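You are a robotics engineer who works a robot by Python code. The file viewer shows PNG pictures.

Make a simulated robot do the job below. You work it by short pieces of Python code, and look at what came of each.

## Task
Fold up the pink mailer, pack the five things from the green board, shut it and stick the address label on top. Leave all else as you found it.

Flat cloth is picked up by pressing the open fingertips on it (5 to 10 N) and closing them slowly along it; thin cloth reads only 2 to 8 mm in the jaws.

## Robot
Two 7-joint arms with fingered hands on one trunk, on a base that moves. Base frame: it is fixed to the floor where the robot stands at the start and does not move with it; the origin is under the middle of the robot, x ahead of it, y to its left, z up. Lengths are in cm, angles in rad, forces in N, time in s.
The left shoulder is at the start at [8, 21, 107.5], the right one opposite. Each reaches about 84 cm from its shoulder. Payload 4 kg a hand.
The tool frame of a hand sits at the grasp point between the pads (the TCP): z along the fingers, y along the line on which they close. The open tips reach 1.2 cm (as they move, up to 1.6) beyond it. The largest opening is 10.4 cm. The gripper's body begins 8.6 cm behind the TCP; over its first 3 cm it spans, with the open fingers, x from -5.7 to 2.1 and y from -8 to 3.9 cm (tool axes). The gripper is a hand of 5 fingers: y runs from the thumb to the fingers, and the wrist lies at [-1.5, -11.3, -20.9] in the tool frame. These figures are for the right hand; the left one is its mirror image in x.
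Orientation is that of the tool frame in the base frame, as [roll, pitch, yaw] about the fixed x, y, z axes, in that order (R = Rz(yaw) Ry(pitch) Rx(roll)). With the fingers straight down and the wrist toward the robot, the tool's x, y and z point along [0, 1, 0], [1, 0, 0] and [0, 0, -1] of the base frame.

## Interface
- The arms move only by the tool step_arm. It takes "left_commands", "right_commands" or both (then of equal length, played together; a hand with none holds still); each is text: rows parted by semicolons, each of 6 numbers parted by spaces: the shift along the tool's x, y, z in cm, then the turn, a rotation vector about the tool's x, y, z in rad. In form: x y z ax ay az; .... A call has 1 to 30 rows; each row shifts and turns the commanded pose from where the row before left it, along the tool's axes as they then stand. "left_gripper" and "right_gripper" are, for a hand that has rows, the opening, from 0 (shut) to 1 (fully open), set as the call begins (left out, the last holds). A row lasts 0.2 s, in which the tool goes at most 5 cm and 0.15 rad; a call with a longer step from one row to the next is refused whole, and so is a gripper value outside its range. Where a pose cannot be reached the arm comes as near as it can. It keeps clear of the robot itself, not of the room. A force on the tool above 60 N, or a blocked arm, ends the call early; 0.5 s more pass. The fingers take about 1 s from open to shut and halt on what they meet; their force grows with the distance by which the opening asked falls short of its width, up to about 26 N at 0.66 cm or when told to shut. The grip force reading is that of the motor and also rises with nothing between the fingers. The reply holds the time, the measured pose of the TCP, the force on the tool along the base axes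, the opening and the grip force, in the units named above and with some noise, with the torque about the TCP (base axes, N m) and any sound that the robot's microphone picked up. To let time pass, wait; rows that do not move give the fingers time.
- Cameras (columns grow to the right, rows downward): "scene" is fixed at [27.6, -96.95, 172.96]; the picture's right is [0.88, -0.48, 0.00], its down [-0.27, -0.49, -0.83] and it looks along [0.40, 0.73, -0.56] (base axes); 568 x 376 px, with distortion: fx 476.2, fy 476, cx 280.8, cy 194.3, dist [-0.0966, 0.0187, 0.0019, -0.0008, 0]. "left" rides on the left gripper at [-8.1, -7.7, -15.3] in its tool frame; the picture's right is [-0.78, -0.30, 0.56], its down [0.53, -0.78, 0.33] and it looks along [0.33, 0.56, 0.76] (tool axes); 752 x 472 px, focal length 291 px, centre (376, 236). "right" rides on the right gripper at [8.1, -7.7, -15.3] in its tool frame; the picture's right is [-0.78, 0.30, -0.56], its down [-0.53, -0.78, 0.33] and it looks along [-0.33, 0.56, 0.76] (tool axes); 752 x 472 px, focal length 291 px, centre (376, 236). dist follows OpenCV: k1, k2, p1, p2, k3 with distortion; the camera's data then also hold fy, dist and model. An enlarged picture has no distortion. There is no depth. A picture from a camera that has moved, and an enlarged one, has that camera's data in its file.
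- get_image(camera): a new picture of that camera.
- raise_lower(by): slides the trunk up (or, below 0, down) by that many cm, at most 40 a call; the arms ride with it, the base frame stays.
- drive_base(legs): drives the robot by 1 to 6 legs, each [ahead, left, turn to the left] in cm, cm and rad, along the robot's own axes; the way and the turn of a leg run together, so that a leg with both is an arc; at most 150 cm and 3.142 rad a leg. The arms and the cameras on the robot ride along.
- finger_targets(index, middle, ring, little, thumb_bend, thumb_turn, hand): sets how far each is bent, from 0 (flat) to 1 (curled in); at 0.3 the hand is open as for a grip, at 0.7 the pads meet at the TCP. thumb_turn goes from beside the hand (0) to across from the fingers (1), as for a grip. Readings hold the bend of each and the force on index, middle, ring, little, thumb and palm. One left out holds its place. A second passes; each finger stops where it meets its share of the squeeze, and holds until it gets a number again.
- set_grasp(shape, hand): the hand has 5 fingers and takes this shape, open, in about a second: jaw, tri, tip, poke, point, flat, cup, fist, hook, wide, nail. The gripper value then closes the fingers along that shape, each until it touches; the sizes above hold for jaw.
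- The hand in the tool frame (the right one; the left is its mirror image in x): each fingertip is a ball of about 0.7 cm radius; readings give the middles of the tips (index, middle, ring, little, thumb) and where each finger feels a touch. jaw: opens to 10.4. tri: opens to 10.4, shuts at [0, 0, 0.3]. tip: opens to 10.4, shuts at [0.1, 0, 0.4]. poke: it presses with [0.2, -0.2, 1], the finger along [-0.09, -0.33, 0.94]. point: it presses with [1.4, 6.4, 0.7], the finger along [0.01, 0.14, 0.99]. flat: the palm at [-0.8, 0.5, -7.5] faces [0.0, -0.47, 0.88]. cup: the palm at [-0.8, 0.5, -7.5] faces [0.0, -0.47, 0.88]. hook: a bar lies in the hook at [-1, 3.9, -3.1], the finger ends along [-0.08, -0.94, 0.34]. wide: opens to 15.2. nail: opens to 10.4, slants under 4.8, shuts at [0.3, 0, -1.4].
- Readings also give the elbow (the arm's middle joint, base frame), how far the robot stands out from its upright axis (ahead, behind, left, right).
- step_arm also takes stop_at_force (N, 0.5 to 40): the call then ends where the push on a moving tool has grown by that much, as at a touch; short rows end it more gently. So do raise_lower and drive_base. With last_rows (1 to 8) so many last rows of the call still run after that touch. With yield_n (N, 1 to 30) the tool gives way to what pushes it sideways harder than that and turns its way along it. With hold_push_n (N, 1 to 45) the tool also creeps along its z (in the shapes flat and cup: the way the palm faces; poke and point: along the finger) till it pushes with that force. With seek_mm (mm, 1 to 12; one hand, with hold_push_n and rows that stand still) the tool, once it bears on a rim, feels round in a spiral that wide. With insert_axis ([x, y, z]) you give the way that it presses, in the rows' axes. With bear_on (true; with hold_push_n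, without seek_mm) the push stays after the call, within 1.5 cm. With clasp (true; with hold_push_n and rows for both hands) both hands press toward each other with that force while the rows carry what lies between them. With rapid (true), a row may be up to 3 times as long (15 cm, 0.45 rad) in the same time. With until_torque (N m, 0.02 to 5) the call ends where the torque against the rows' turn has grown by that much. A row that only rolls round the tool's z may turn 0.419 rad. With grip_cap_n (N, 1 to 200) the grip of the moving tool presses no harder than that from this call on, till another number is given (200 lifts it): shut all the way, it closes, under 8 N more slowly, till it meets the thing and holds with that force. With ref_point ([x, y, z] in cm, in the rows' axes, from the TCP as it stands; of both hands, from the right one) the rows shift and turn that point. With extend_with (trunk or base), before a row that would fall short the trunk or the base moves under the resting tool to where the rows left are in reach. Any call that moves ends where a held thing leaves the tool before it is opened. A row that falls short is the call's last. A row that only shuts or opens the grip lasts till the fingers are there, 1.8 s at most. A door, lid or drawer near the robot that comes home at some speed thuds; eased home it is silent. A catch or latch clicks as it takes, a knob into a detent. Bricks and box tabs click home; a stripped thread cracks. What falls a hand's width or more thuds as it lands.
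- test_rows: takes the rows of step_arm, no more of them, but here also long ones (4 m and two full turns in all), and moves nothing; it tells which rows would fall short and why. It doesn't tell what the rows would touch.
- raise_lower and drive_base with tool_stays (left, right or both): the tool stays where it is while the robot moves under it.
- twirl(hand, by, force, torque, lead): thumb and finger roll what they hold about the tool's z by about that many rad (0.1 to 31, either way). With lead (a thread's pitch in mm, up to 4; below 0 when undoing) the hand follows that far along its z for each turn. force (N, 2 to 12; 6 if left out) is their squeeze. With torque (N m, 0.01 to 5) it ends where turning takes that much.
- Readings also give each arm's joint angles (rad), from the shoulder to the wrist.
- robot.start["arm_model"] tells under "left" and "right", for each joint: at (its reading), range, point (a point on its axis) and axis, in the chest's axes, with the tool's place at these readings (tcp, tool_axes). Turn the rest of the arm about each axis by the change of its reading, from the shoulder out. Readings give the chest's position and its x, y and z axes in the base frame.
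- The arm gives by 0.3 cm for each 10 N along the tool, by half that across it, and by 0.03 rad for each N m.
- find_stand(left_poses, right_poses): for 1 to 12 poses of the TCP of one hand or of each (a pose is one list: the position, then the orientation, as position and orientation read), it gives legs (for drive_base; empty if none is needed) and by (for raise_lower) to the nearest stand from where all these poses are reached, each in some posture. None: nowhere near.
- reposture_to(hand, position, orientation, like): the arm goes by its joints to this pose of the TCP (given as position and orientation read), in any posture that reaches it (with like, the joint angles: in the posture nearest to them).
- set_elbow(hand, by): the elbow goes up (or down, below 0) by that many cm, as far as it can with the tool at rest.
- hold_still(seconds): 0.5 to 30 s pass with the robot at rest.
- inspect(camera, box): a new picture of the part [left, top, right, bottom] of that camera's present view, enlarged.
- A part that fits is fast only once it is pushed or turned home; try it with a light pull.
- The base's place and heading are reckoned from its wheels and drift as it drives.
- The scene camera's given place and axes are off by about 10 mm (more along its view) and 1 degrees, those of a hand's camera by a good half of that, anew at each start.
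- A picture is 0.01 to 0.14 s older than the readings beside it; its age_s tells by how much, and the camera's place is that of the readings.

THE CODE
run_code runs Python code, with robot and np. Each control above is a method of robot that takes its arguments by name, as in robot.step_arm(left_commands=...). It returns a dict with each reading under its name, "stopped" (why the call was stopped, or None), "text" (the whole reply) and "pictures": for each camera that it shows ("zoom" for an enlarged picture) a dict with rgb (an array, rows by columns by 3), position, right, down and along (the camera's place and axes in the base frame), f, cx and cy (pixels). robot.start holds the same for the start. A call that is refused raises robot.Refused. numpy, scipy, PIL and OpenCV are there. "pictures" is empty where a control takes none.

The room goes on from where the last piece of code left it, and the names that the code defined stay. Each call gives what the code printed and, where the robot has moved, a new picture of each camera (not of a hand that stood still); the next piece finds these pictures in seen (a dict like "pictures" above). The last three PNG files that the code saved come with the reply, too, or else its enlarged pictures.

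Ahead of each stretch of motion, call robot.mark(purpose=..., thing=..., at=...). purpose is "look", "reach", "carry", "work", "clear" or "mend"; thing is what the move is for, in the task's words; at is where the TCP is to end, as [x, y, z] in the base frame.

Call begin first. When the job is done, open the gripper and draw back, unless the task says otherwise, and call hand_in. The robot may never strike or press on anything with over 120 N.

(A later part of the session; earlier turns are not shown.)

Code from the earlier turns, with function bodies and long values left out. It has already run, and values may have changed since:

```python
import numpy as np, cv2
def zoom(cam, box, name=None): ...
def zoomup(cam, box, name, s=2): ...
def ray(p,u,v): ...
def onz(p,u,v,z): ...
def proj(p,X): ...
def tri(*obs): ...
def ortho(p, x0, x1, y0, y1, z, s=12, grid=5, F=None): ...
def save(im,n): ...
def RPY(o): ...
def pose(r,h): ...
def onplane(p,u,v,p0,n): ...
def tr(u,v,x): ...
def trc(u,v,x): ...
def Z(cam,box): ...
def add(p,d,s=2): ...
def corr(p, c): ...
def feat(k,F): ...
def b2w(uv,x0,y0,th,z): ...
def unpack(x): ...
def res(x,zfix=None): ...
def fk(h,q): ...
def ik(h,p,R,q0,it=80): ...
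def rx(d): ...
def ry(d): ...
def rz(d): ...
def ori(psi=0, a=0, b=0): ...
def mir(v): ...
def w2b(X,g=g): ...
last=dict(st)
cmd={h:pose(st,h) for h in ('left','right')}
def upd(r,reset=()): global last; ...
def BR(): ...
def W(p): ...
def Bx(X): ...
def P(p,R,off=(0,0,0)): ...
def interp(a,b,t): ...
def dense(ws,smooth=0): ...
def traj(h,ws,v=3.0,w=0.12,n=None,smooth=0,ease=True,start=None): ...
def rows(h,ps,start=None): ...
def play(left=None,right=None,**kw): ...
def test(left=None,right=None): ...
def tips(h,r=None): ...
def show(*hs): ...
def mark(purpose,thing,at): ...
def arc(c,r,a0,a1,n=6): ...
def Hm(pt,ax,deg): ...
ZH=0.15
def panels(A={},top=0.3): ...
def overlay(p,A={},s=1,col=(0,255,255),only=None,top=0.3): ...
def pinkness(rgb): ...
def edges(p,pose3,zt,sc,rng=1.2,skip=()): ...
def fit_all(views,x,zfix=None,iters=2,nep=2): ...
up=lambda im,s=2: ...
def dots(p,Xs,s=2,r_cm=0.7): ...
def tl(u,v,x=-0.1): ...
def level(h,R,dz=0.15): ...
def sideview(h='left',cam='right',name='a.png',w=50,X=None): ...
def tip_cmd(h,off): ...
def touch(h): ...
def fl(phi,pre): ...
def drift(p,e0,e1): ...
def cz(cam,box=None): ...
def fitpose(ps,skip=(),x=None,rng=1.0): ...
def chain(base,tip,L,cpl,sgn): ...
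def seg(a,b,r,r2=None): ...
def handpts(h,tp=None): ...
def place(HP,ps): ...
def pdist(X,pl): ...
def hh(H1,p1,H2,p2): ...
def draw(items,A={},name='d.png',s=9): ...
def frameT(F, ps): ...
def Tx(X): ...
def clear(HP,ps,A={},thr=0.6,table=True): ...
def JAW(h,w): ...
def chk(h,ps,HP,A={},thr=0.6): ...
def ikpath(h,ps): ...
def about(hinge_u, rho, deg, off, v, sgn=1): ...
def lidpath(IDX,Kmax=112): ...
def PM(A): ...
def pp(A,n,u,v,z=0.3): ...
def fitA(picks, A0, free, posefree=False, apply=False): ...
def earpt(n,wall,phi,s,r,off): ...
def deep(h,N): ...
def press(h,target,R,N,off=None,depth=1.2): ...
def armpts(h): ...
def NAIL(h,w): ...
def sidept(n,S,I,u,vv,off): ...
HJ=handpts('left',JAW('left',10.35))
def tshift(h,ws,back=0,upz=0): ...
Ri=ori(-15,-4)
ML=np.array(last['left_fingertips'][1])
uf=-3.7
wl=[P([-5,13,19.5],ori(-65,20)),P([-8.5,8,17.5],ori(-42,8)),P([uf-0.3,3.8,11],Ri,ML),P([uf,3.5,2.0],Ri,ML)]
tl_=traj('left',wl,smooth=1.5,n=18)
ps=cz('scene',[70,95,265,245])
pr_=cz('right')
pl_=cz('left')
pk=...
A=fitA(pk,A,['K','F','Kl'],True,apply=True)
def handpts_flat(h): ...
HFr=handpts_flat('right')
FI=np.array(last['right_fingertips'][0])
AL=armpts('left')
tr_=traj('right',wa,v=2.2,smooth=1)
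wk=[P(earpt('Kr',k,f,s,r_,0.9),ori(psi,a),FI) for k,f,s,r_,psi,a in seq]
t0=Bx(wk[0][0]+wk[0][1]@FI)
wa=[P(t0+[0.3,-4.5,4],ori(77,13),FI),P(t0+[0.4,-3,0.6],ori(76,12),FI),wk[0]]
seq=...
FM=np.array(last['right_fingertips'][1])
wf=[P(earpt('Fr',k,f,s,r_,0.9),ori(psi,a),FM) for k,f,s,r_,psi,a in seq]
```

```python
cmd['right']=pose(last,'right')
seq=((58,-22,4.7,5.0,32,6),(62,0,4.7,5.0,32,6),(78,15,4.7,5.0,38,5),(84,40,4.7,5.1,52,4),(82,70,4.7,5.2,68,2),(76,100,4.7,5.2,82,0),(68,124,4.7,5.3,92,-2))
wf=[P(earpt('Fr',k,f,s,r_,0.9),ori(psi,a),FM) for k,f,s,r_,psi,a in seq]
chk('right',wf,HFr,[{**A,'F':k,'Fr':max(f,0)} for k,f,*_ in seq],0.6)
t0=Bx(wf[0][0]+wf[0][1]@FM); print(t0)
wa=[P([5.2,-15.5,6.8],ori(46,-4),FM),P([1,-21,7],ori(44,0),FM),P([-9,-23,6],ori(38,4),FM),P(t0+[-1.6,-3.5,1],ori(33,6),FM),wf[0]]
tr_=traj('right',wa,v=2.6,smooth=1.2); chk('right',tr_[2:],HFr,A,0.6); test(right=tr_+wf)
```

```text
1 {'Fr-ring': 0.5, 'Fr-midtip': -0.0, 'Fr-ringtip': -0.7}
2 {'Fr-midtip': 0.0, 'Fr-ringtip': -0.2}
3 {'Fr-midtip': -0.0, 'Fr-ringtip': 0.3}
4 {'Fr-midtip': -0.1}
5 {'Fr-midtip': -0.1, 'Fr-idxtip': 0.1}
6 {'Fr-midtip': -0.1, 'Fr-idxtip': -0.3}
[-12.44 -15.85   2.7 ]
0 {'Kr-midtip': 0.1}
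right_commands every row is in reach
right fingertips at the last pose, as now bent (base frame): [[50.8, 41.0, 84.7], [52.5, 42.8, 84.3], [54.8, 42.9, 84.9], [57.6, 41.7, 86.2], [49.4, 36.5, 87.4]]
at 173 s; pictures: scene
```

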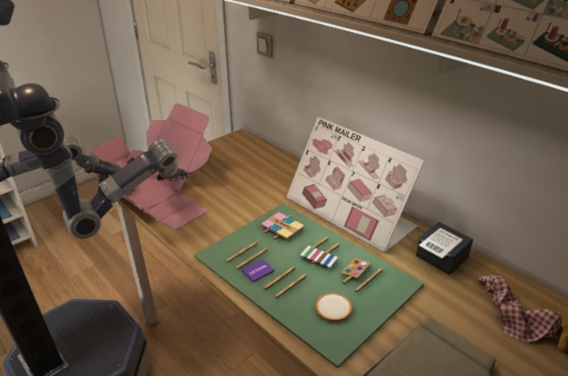

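```python
mark('reach','front right ear of the pink mailer',wf[0][0])
r=play(right=tr_)
mark('work','front right ear of the pink mailer',wf[-1][0])
r=play(right=traj('right',wf[1:],v=1.4,w=0.1,smooth=0.7)); show()
wb=[P([-4.8,-14.5,7],ori(91,2),FM),P([-3,-17.5,10],ori(90,10),FM)]
mark('clear','front right ear of the pink mailer',wb[-1][0])
r=play(right=traj('right',wb,v=2.2,smooth=1)); show('right')
pr_=cz('right'); pl_=cz('left'); A['Fr']=62
save(np.vstack([overlay(pr_,A),overlay(pl_,A)]),'a.png')
```

```text
right joints allow a turn about the tool's z of: [0.0, -3.316]
right joints allow a turn about the tool's z of: [3.491, -2.443]
left tcp [-8.72  4.18  1.75] err [0.07 0.02 1.  ] 0.012 F [-4.14  1.8  19.2 ] w 9.58 ff [0.0, 18.9, 0.0, 0.0, 0.0, 0.0] 
   idx [-3.22  2.01  1.47] mid [-2.77  3.63  1.19] th [-14.48   5.75   1.87] q [ 0.53 -0.51 -0.97  1.99 -0.52 -1.06  0.17]
right tcp [ -5.86 -19.65   4.88] err [-0.1   0.28 -0.08] 0.008 F [ 0.89 -0.51 -0.6 ] w 0.0 ff [0.1, 0.7, 0.0, 0.0, 0.0, 0.0] 
   idx [ -7.37 -10.32   6.58] mid [-5.12 -8.86  6.42] th [-10.02 -14.02   9.34] q [ 0.77  0.33 -0.57  1.63  0.83 -2.01 -1.61]
right joints allow a turn about the tool's z of: [3.142, -1.745]
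right tcp [ -4.47 -27.59   6.43] err [-0.21 -0.06 -0.02] 0.008 F [-0.25  0.82  0.1 ] w 0.0 ff [0.0, 0.0, 0.0, 0.1, 0.0, 0.0] 
   idx [ -5.67 -18.79  10.05] mid [ -3.43 -17.47  10.24] th [ -8.45 -22.89  11.99] q [ 1.02  0.58 -0.7   1.31  1.19 -2.01 -1.73]
at 184 s; pictures: scene, right, a.png
```

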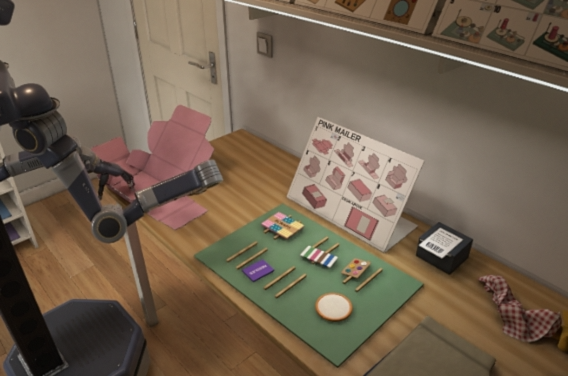

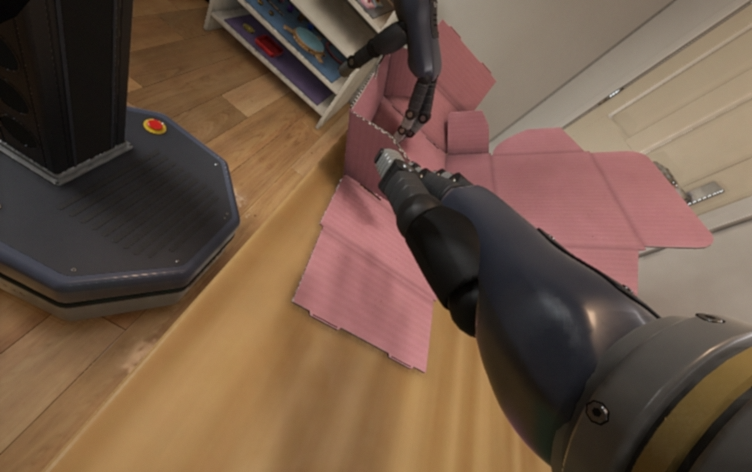

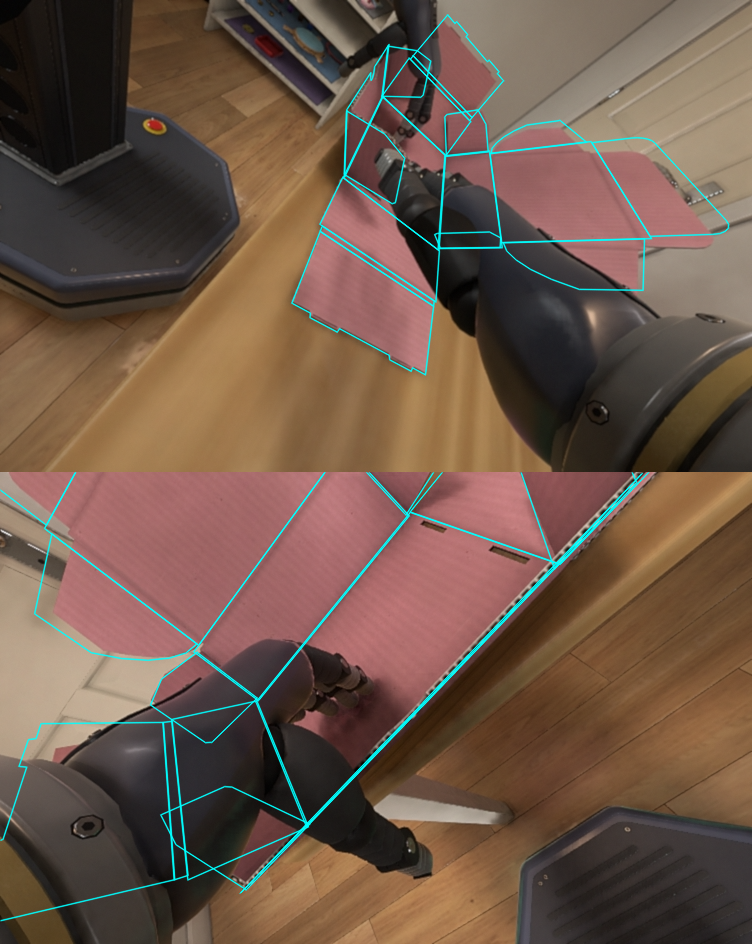

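```python
ps=cz('scene',[120,95,240,235]); save(up(ps['rgb']),'a.png'); print(ps['rgb'].shape)
p2=cz('scene',[135,160,215,220]); save(overlay(p2,{**A,'K':45},s=2),'b.png')
```

```text
(377, 568, 3)
at 187 s; pictures: a.png, b.png
```

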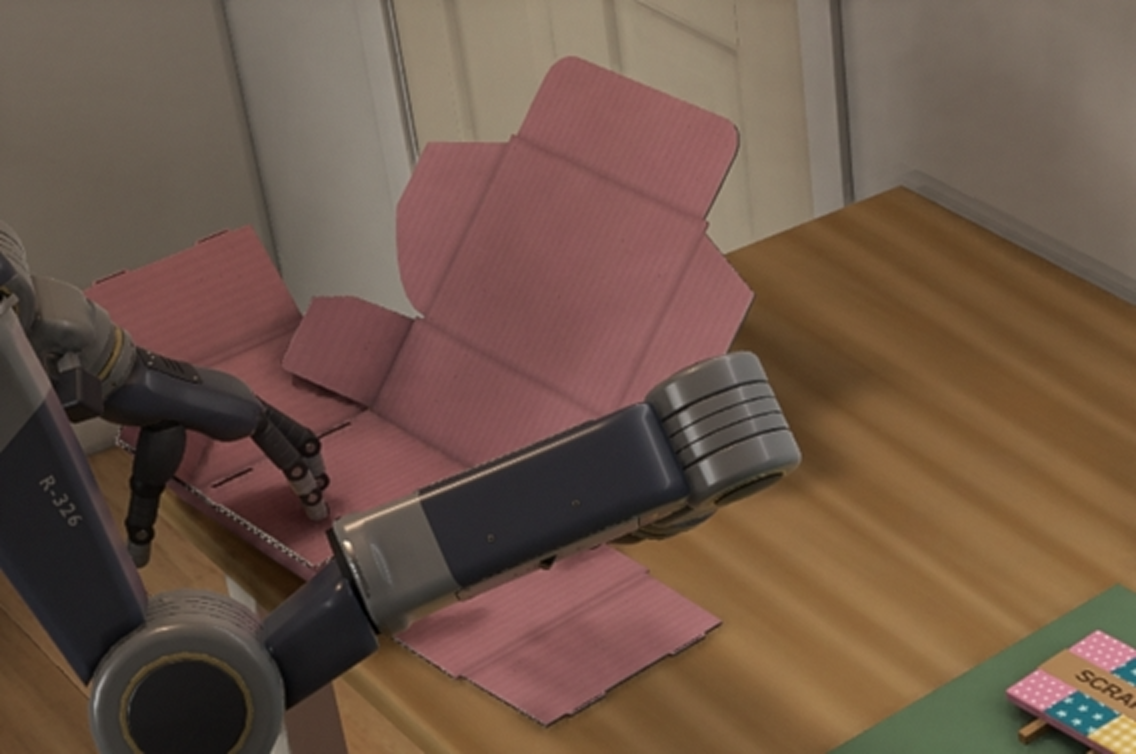

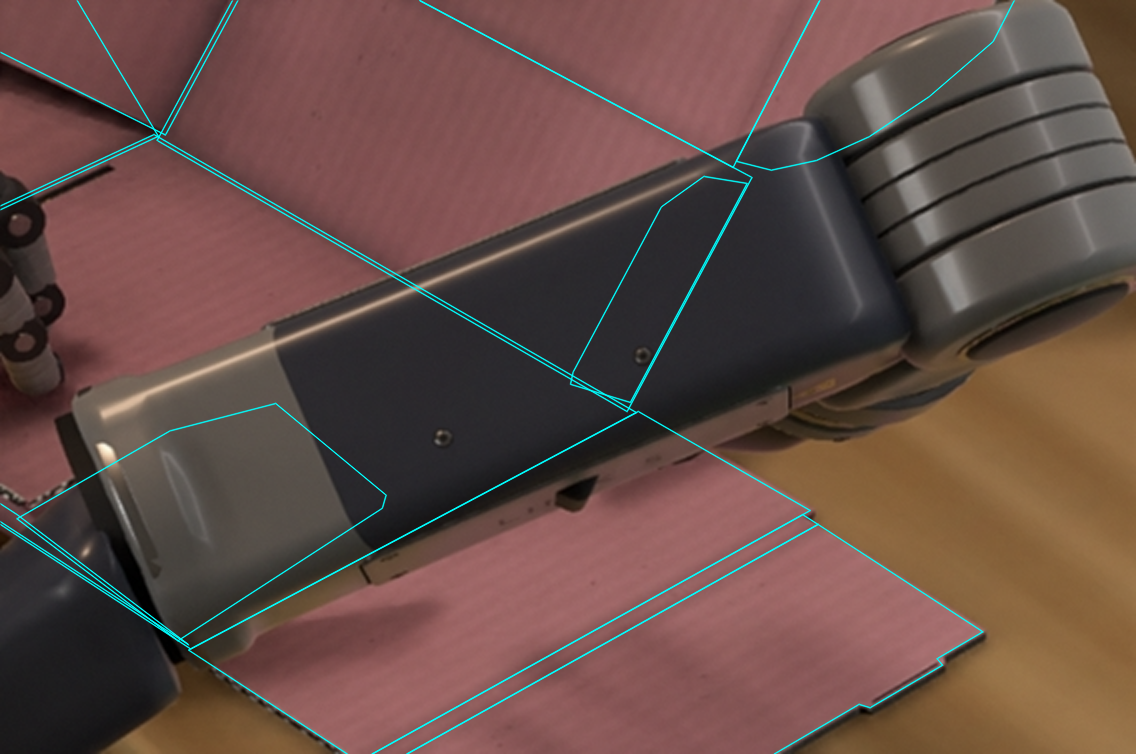

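```python
pk=[(ps,2,'Ir',7.04,-27.59,721,622),(ps,2,'Ir',-7.04,-27.59,547,724),(ps,2,'B',-4.03,11.14,232,478),(ps,2,'B',4.03,11.14,333,430),(ps,2,'Dl',27.11,17.44,427,143),(ps,2,'Dr',27.11,-17.44,753,293),(ps,2,'L',30.16,-10.7,709,221),(ps,2,'L',30.16,10.7,513,135),(ps,2,'Il',7.04,27.59,250,226),(ps,2,'Il',-7.04,27.59,85,291),(ps,2,'Kl',13.48,18.66,314,297),(ps,2,'L',15.5,10.8,420,317)]
A=fitA(pk,A,['K','L','Kl','Sl','Il'],True,apply=True)
pL,RL=pose(last,'left'); Rl=BR().T@RL; mt=tips('left')[1]
for w_ in (7,6,5,4,3):
    J=JAW('left',w_); ps_=P(mt,Rl,J[1]); print(w_,Bx(ps_[0]),[(f,{k:v for k,v in clear(handpts('left',J),ps_,{'F':f},0.5).items() if k[0] in 'Ft' and 'th' in k}) for f in (80,90)])
PAD=np.array([-0.8,0.5,-7.5])
def rotK(ps_,K):
    M=Hm([7.65,0,ZH],[0,-1,0],K-90); p=M[:3,:3]@Bx(ps_[0])+M[:3,3]; return P(p,M[:3,:3]@BR().T@ps_[1])
Rf=ry(6)@ori(90,28); print(Rf@[1,0,0])
fin=P([0.3,-13.3,7.75],Rf,PAD)
Af={**A,'K':90,'F':90,'Kr':60,'Fr':62}
print(clear(HFr,fin,Af,1.0))
draw([(HFr,fin),(HFr,rotK(fin,45)),(handpts('left',JAW('left',4.5)),P(mt,Rl,JAW('left',4.5)[1]))],Af)
```

```text
{'K': 48.9, 'L': -1.1, 'Kl': 62.7, 'Sl': 40.9, 'Il': 23.3} [0.15 0.11 0.09] res cm [0.18 0.1  0.12 0.13 0.13 0.09 0.2  0.1  0.49 0.55 0.11 0.16]
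7 [-7.3   3.6   1.66] [(80, {'F-th': 0.2}), (90, {})]
6 [-6.82  3.46  1.65] [(80, {'F-th': -0.5}), (90, {})]
5 [-6.34  3.33  1.64] [(80, {'F-th': -1.0, 'F-thtip': 0.4}), (90, {'F-th': 0.3})]
4 [-5.86  3.19  1.63] [(80, {'F-th': -1.3, 'F-thtip': -0.5}), (90, {'F-th': -0.3, 'F-thtip': -0.1})]
3 [-5.38  3.06  1.61] [(80, {'F-th': -0.5, 'F-thtip': -0.6}), (90, {'F-th': -1.1, 'F-thtip': -1.0})]
[-0.99  0.    0.1 ]
{'Fr-th': 0.2, 'Kr-palm': -0.1, 'Kr-lit': 0.6}
at 187 s; pictures: d.png
```

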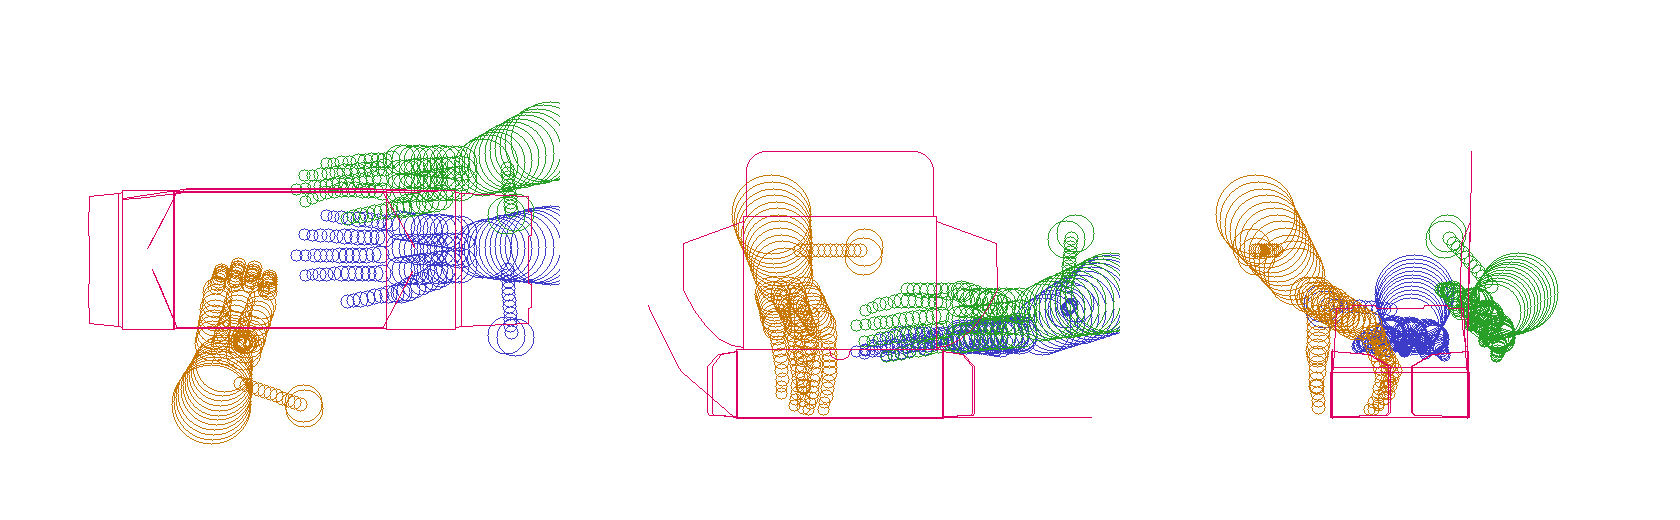

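```python
cmd['left']=pose(last,'left'); J=JAW('left',4.5); tgt=P(mt,Rl,J[1])
mark('work','front wall of the pink mailer',tgt[0])
p0=cmd['left']; r=play(left=[interp(p0,tgt,t) for t in (0.45,0.85,1,1,1)],left_gripper=0.43,hold_push_n=18,bear_on=True); show('left'); deep('left',18)
cmd['right']=pose(last,'right')
def finp(z,v=-14.0,u=0.3,roll=6,a=28): return P([u,v,z],ry(roll)@ori(90,a),PAD)
wa=[P([2,-20,13.5],ry(22)@ori(90,20),PAD),rotK(finp(11.0,-15.5),48),rotK(finp(9.0),48)]
tr_=traj('right',wa,v=2.4,smooth=1.2); chk('right',tr_,HFr,{**A,'F':88},0.7); test(right=tr_+[rotK(finp(7.75),k) for k in (48,60,75,90)])
pl_=cz('left'); save(overlay(pl_,{**A,'F':88}),'a.png')
```

```text
left joints allow a turn about the tool's z of: [4.189, -0.175]
left tcp [-6.17  3.25  1.51] err [0. 0. 0.] 0.000 F [-2.94  2.25 19.5 ] w 6.59 ff [12.3, 4.1, 0.0, 0.0, 4.0, 0.0] 
   idx [-3.66  1.96  1.15] mid [-2.55  3.41  1.08] th [-10.47   4.52   1.34] q [ 0.66 -0.36 -1.12  1.92 -0.45 -1.15  0.22]
right_commands every row is in reach
right fingertips at the last pose, as now bent (base frame): [[54.1, 49.6, 85.7], [56.0, 51.3, 85.8], [58.3, 51.2, 85.5], [61.2, 49.5, 85.3], [53.0, 44.3, 86.3]]
at 188 s; pictures: scene, left, a.png
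```

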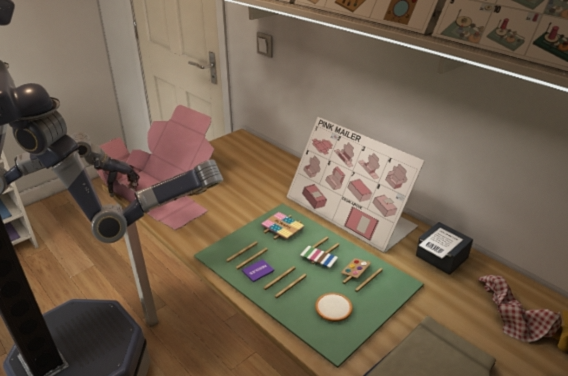

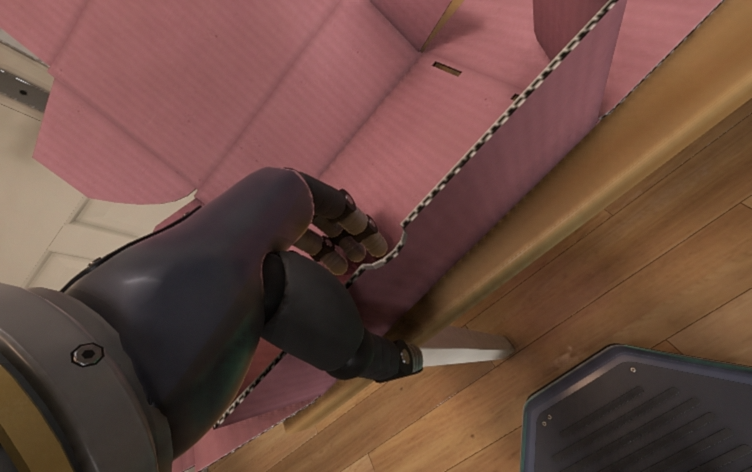

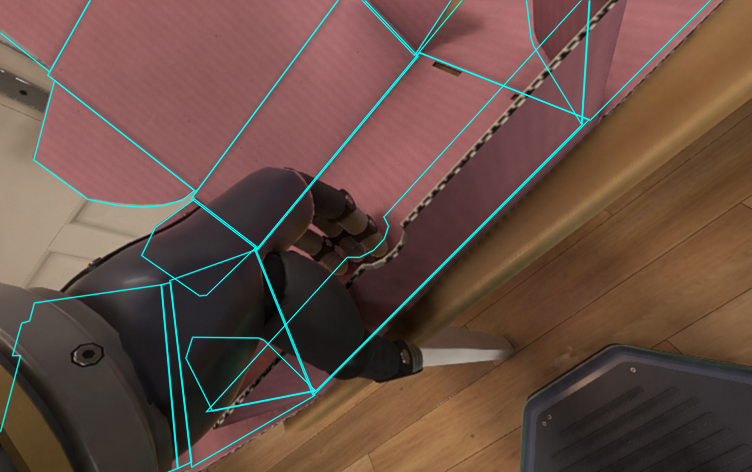

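```python
pk=[(pl_,1,'B',4.03,-11.14,447,69),(pl_,1,'B',7.8,-11.6,420,52),(pl_,1,'F',-15.28,-1.14,404,226),(pl_,1,'F',-15.28,1.14,360,270),(pl_,1,'F',-15.28,11.55,215,426),(pl_,1,'Dl',27.11,17.44,33,157),(pl_,1,'L',30.16,10.7,53,75),(pl_,1,'L',15.5,10.8,198,191),(pl_,1,'B',-7.8,-11.6,601,119)]
A=fitA(pk,{**A,'F':80},['K','F'],True)
mark('reach','back right ear of the pink mailer',tr_[-1][0])
r=play(right=tr_); show('right')
ws=[rotK(finp(8.0),50),rotK(finp(7.75),56)]+[rotK(finp(7.75),k) for k in (63,70,77,83)]
mark('work','back wall of the pink mailer',finp(7.75)[0])
r=play(right=traj('right',ws,v=0.5,w=0.06,ease=False),stop_at_force=10); show(); print(r.get('right_touch'))
ps=cz('scene',[70,75,265,245]); save(overlay(ps,{**A,'K':83},s=2),'a.png')
pl_=cz('left'); save(overlay(pl_,{**A,'K':83}),'b.png')
```

```text
{'K': 48.5, 'F': 84.0} [-0.39 -0.35  0.08] res cm [0.03 0.12 0.06 0.2  0.07 0.32 0.22 0.15 0.17]
right joints allow a turn about the tool's z of: [2.967, -0.175]
right tcp [  2.57 -10.83   7.68] err [0.09 0.09 0.03] 0.006 F [-0.06  0.13 -0.3 ] w 0.0 ff [0.0, 0.1, 0.0, 0.1, 0.0, 0.1] 
   idx [ 6.46 -3.5  12.73] mid [ 8.36 -2.46 11.49] th [ 4.96 -8.16 15.17] q [ 0.35  0.9  -0.75  0.41  1.72 -1.9  -1.17]
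right joints allow a turn about the tool's z of: [2.967, -1.571]
left tcp [-5.92  3.22  1.61] err [ 0.29 -0.03  0.91] 0.004 F [ 5.5  -0.58 16.9 ] w 3.4 ff [15.2, 1.3, 0.1, 0.1, 1.0, 0.0] 
   idx [-4.35  2.14  1.16] mid [-3.67  3.7   1.15] th [-9.1   4.12  1.5 ] q [ 0.67 -0.36 -1.13  1.92 -0.45 -1.16  0.22]
right tcp [ -0.81 -10.61   2.3 ] err [0.24 0.31 0.21] 0.005 F [ 0.63 -0.63  1.5 ] w 0.0 ff [0.1, 0.0, 0.0, 0.0, 0.1, 1.8] 
   idx [-0.47 -3.35  8.72] mid [ 1.77 -2.24  8.74] th [-3.15 -7.92  9.8 ] q [ 0.7   0.54 -0.82  1.03  1.51 -1.71 -1.54]
None
at 195 s; pictures: scene, right, left, a.png, b.png
```

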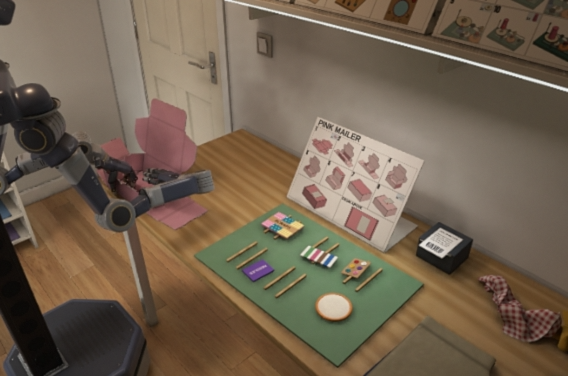

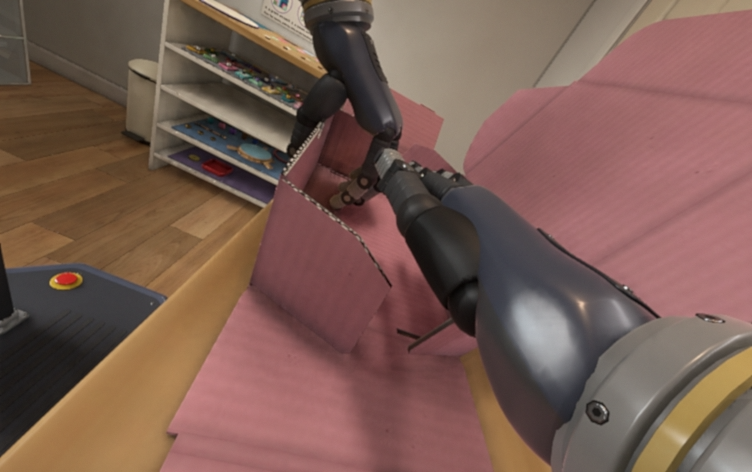

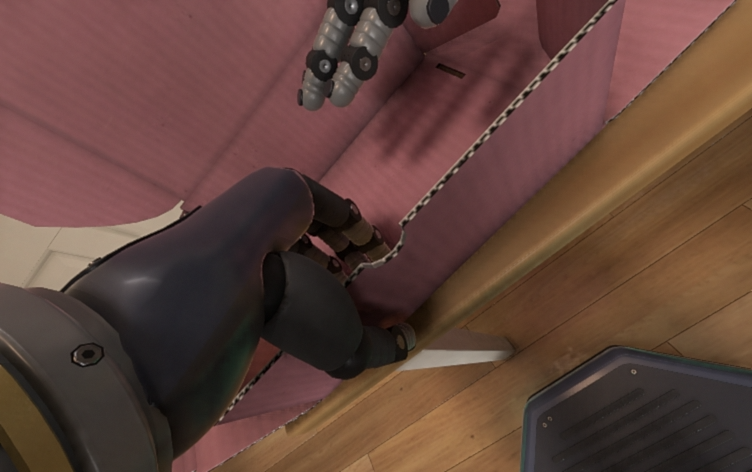

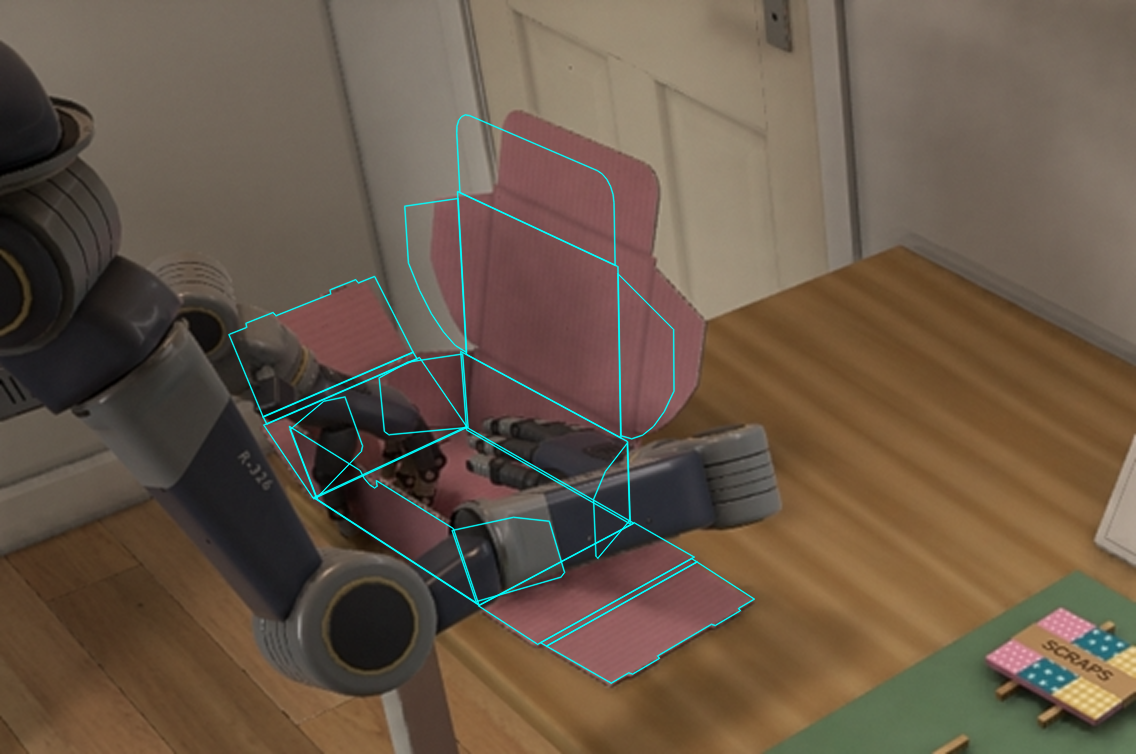

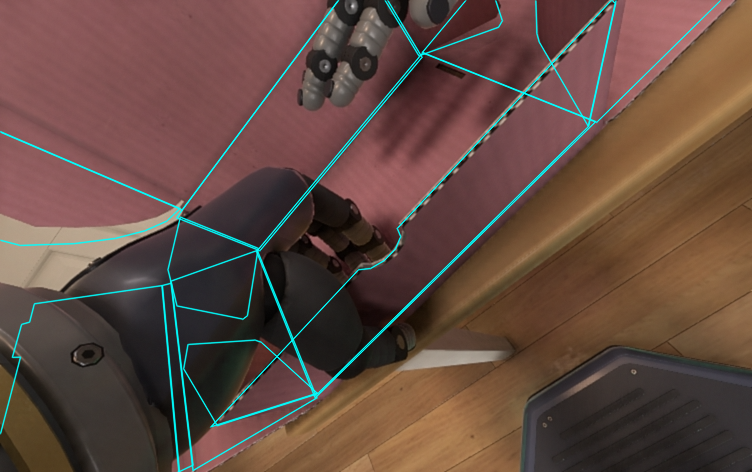

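```python
pr_=cz('right')
pk=[(ps,2,'Ir',7.04,-27.59,752,600),(ps,2,'Ir',-7.04,-27.59,610,684),(ps,2,'Dl',27.11,17.44,435,203),(ps,2,'Dr',27.11,-17.44,706,321),(ps,2,'L',30.16,-10.7,656,259),(ps,2,'L',30.16,10.7,495,186),
(pl_,1,'B',4.03,-11.14,451,71),(pl_,1,'B',7.8,-11.6,424,53),(pl_,1,'F',-15.28,-1.14,403,225),(pl_,1,'F',-15.28,11.55,217,423),(pl_,1,'L',15.5,10.8,184,201),(pl_,1,'B',-7.8,-11.6,607,123),
(pr_,1,'B',-7.8,-11.6,251,284),(pr_,1,'F',-15.28,-11.55,283,177),(pr_,1,'Fr',-13.48,-18.66,390,286),(pr_,1,'Fr',-14.74,-16.18,356,235),(pr_,1,'Sr',-7.72,-19.5,168,432),(pr_,1,'Kr',8.3,-18.66,408,350)]
A=fitA(pk,{**A,'K':75},['K','F','Fr','Kr'],True,apply=True)
print(clear(HFr,pose(last,'right'),A,2.5)); print(Bx(pose(last,'right')[0]+pose(last,'right')[1]@PAD))
save(overlay(pr_,A),'a.png')
```

```text
{'K': 73.1, 'F': 86.5, 'Fr': 65.5, 'Kr': 66.3} [-0.28 -0.17  0.15] res cm [0.12 0.11 0.22 0.19 0.13 0.11 0.26 0.16 0.13 0.22 0.22 0.33 0.48 0.17 0.06 0.08 0.35 0.01]
{'Fr-th': 2.0, 'Kr-ring': 1.6, 'Kr-lit': 0.2, 'Kr-palm': -0.4}
[  1.75 -13.56   8.79]
at 195 s; pictures: a.png
```

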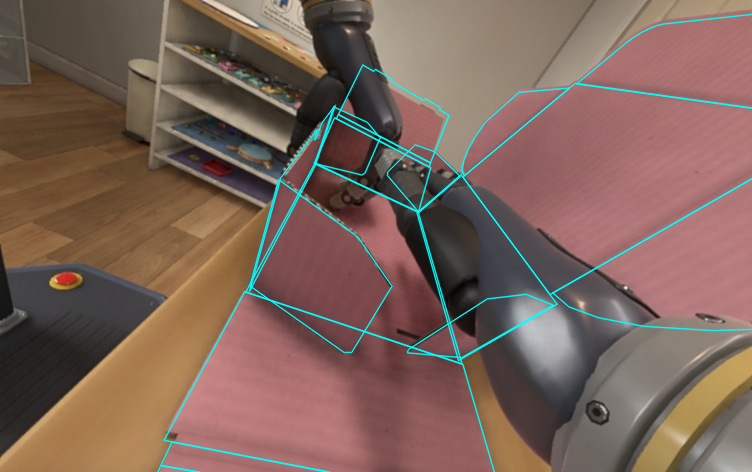

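```python
cmd['right']=pose(last,'right')
ws=[finp(8.0,u=0.6,roll=9,v=-13.8),finp(7.5,u=0.15,roll=6,v=-13.8),finp(6.7,u=0.15,roll=6,v=-13.8)]
r=play(right=traj('right',ws,v=0.3,w=0.05,ease=False),stop_at_force=8); show(); print(r.get('right_touch'),Bx(pose(last,'right')[0]+pose(last,'right')[1]@PAD))
ps=cz('scene',[70,75,265,245]); save(overlay(ps,{**A,'K':88},s=2),'a.png')
pr_=cz('right'); save(overlay(pr_,{**A,'K':88,'F':88}),'b.png')
```

```text
STOP: stopped in row 8 (right hand): the force on the tool changed by as much as was asked; the commanded pose now lies on the row's line, as far along as the tool got
right joints allow a turn about the tool's z of: [4.189, -1.571]|stopped in row 8 (right hand): the force on the tool changed by as much as was asked; the commanded pose now lies on the row's line, as far along as the tool got
left tcp [-5.83  3.47  1.61] err [0.09 0.03 0.91] 0.003 F [ 1.7  -0.89 17.8 ] w 3.85 ff [16.2, 1.4, 0.0, 0.1, 0.5, 0.0] 
   idx [-3.97  2.34  1.12] mid [-3.28  3.84  1.24] th [-8.85  4.35  1.49] q [ 0.67 -0.36 -1.13  1.92 -0.44 -1.16  0.22]
right tcp [ -1.49 -10.97   1.02] err [0. 0. 0.] 0.000 F [ 0.13 -0.25  2.6 ] w 0.0 ff [0.0, 0.0, 0.0, 0.1, 1.3, 0.8] 
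   idx [-1.87 -3.56  7.48] mid [ 0.29 -2.52  7.63] th [-4.84 -8.08  8.24] q [ 0.77  0.47 -0.83  1.09  1.45 -1.69 -1.66]
[None, None, None, None, [2.48, 0.7, -6.48]] [  0.05 -14.01   7.77]
at 197 s; pictures: scene, right, left, a.png, b.png
```

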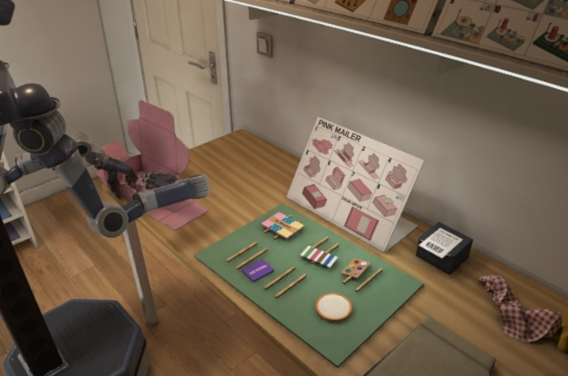

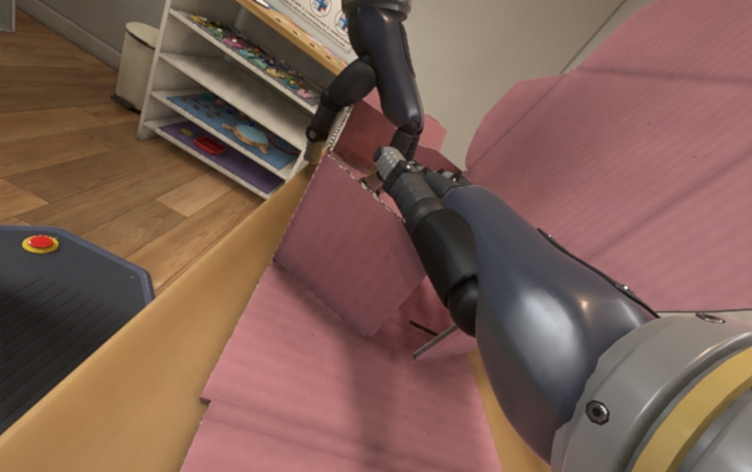

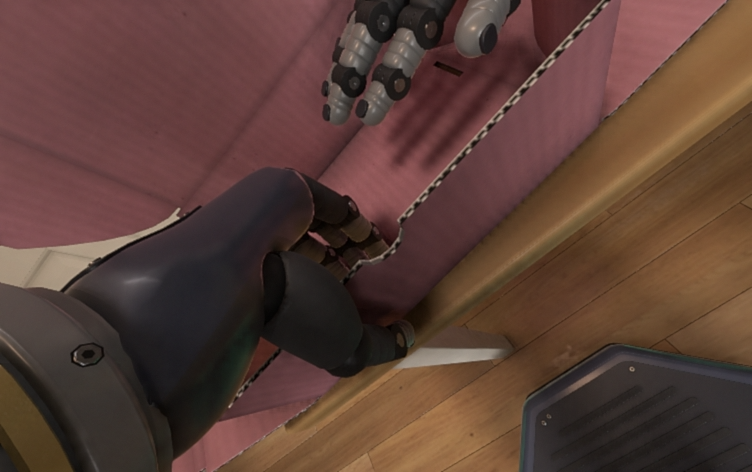

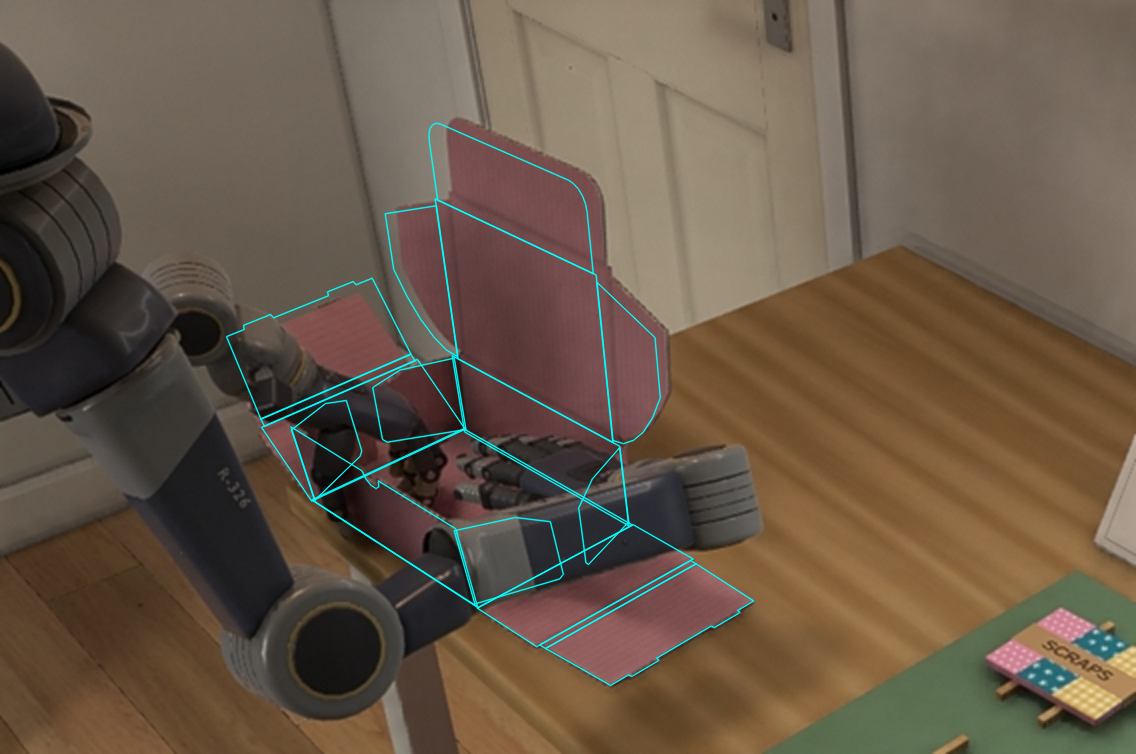

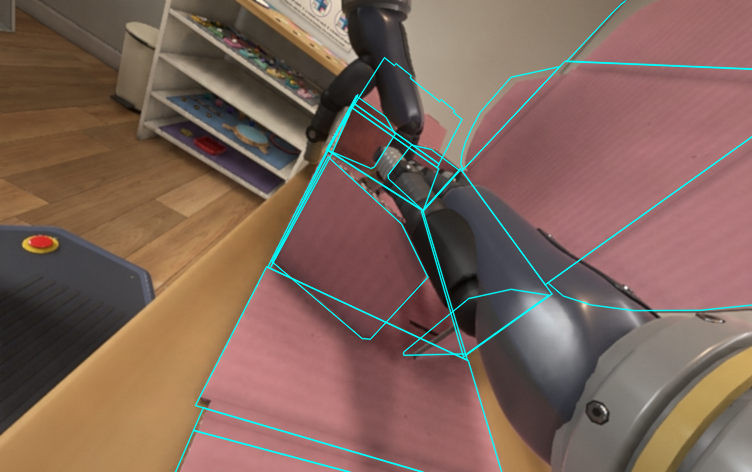

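```python
print(last['text'][:2500]); show()
ps=cz('scene',[130,90,330,240]); save(overlay(ps,A,1),'a.png')
pl=cz('left'); save(overlay(pl,A,1.5),'b.png')
pr=cz('right'); save(overlay(pr,A,1.5),'c.png')
```

```text
time: 197.2
left_position: [47.75, 54.51, 79.59]
left_orientation: [-3.097, 0.008, 1.621]
left_ft_force: [1.9, -0.3, 17.8]
left_still pressing with: 18
left_wrist_torque: [-0.11, -0.46, 0.08]
left_width: 3.85
left_gripper_force: 0.7
left_shape: jaw
left_bend: [0.59, 0.57, 0.59, 0.59, 0.55, 1.0]
left_finger forces: [16.2, 1.4, 0.0, 0.1, 0.5, 0.0]
left_fingertips: [[-0.58, 2.12, 0.4], [1.05, 2.37, 0.26], [2.71, 2.26, 0.04], [4.46, 2.32, -1.23], [0.02, -3.14, 0.26]]
left_touch: [[-0.93, 2.19, 1.16], [0.89, 2.19, 1.1], -, -, [-0.52, -2.58, -6.13]]
left_joint angles: [0.667, -0.356, -1.133, 1.916, -0.443, -1.159, 0.222]
left_elbow: [8.2, 59.41, 93.52]
right_position: [56.49, 42.22, 79.0]
right_orientation: [2.659, -0.107, -2.814]
right_ft_force: [0.2, -0.2, 2.6]
right_wrist_torque: [-0.08, -0.02, -0.02]
right_width: 0.0
right_gripper_force: 0.1
right_shape: flat
right_bend: [0.0, 0.0, 0.0, 0.0, 0.32, 0.0]
right_finger forces: [0.0, 0.0, 0.0, 0.1, 1.3, 0.8]
right_fingertips: [[1.06, 9.53, -2.21], [-1.07, 10.62, -2.07], [-3.16, 9.8, -2.39], [-5.49, 7.62, -3.58], [4.1, 5.73, -4.7]]
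right_touch: [-, -, -, -, [2.48, 0.7, -6.48]]
right_joint angles: [0.773, 0.475, -0.827, 1.091, 1.454, -1.693, -1.663]
right_elbow: [36.41, 18.65, 94.37]
right joints allow a turn about the tool's z of: [4.189, -1.571]
trunk travel left (down, up): [-59.1, 24.9]
robot x, y, heading: [13.81, 44.8, 0.23]
stands out: [50.4, 27.0, 30.0, 36.6]
chest position: [13.87, 44.77, 121.47]
chest axes: [[0.9739, 0.227, -0.0002], [-0.227, 0.9739, 0.0006], [0.0003, -0.0005, 1.0]]
stopped in row 8 (right hand): the force on the tool changed by as much as was asked; the commanded pose now lies on the row's line, as far along as the tool got
left tcp [-5.83  3.47  1.61] err [0.09 0.03 0.91] 0.003 F [ 1.7  -0.89 17.8 ] w 3.85 ff [16.2, 1.4, 0.0, 0.1, 0.5, 0.0] 
   idx [-3.97  2.34  1.12] mid [-3.28  3.84  1.24] th [-8.85  4.35  1.49] q [ 0.67 -0.36 -1.13  1.92 -0.44 -1.16  0.22]
right tcp [ -1.49 -10.97   1.02] err [0. 0. 0.] 0.000 F [ 0.13 -0.25  2.6 ] w 0.0 ff [0.0, 0.0, 0.0, 0.1, 1.3, 0.8] 
   idx [-1.87 -3.56  7.48] mid [ 0.29 -2.52  7.63] th [-4.84 -8.08  8.24] q [ 0.77  0.47 -0.83  1.09  1.45 -1.69 -1.66]
at 197 s; pictures: a.png, b.png, c.png
```

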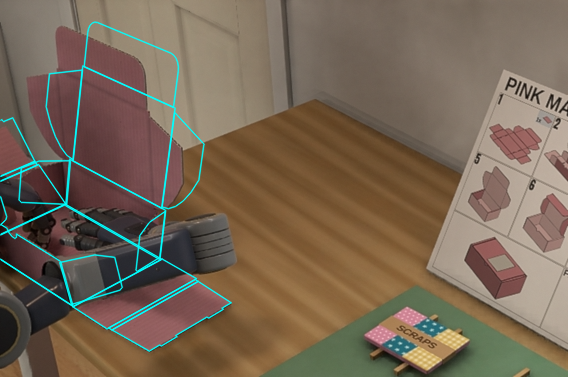

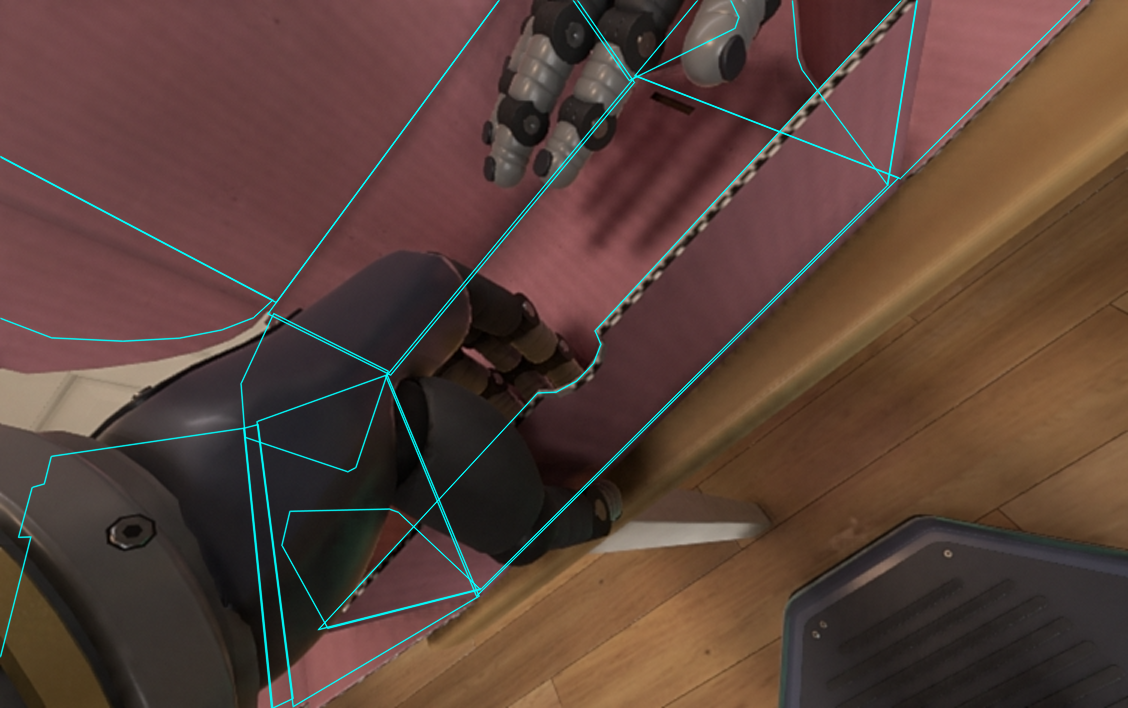

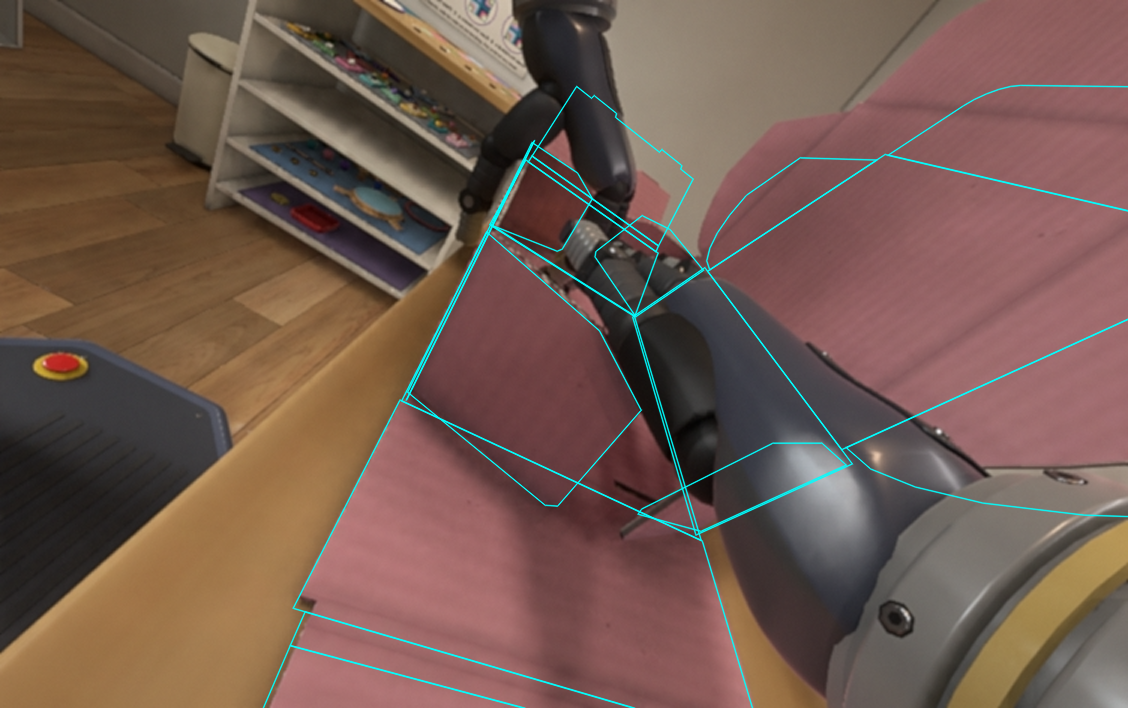

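```python
mark('work','pink mailer: hold the front and back walls upright',cmd['right'][0]-[0,0,0.5])
r=play(right=[cmd['right']]*5,hold_push_n=12,bear_on=True); show()
p,R=pose(last,'right'); print('pad',Bx(p+R@PAD), last['right_touch'])
ps=cz('scene',[110,80,290,215]); save(overlay(ps,dict(A,K=88,F=88),2),'a.png')
pl=cz('left'); save(overlay(pl,dict(A,K=88,F=88),1.5),'b.png')
pr=cz('right'); save(overlay(pr,dict(A,K=88,F=88),1.5),'c.png')
```

```text
right joints allow a turn about the tool's z of: [4.189, -1.571]
left tcp [-5.63  3.45  1.61] err [0.29 0.01 0.91] 0.004 F [ 6.19 -1.99 18.  ] w 3.33 ff [16.9, 0.0, 0.0, 0.0, 1.2, 0.1] 
   idx [-3.9   2.36  1.06] mid [-3.48  4.02  1.16] th [-8.65  4.31  1.47] q [ 0.67 -0.35 -1.13  1.92 -0.44 -1.15  0.22]
right tcp [ -1.45 -11.03   0.63] err [0. 0. 0.] 0.000 F [-0.95 -0.31  7.4 ] w 0.0 ff [0.1, 0.1, 0.1, 0.2, 0.1, 7.1] 
   idx [-1.92 -3.62  7.09] mid [ 0.23 -2.59  7.27] th [-4.8  -8.3   7.68] q [ 0.78  0.47 -0.83  1.09  1.45 -1.69 -1.68]
pad [ -0.02 -14.08   7.4 ] [None, None, None, None, [2.48, 0.7, -6.48]]
at 199 s; pictures: scene, right, left, a.png, b.png, c.png
```

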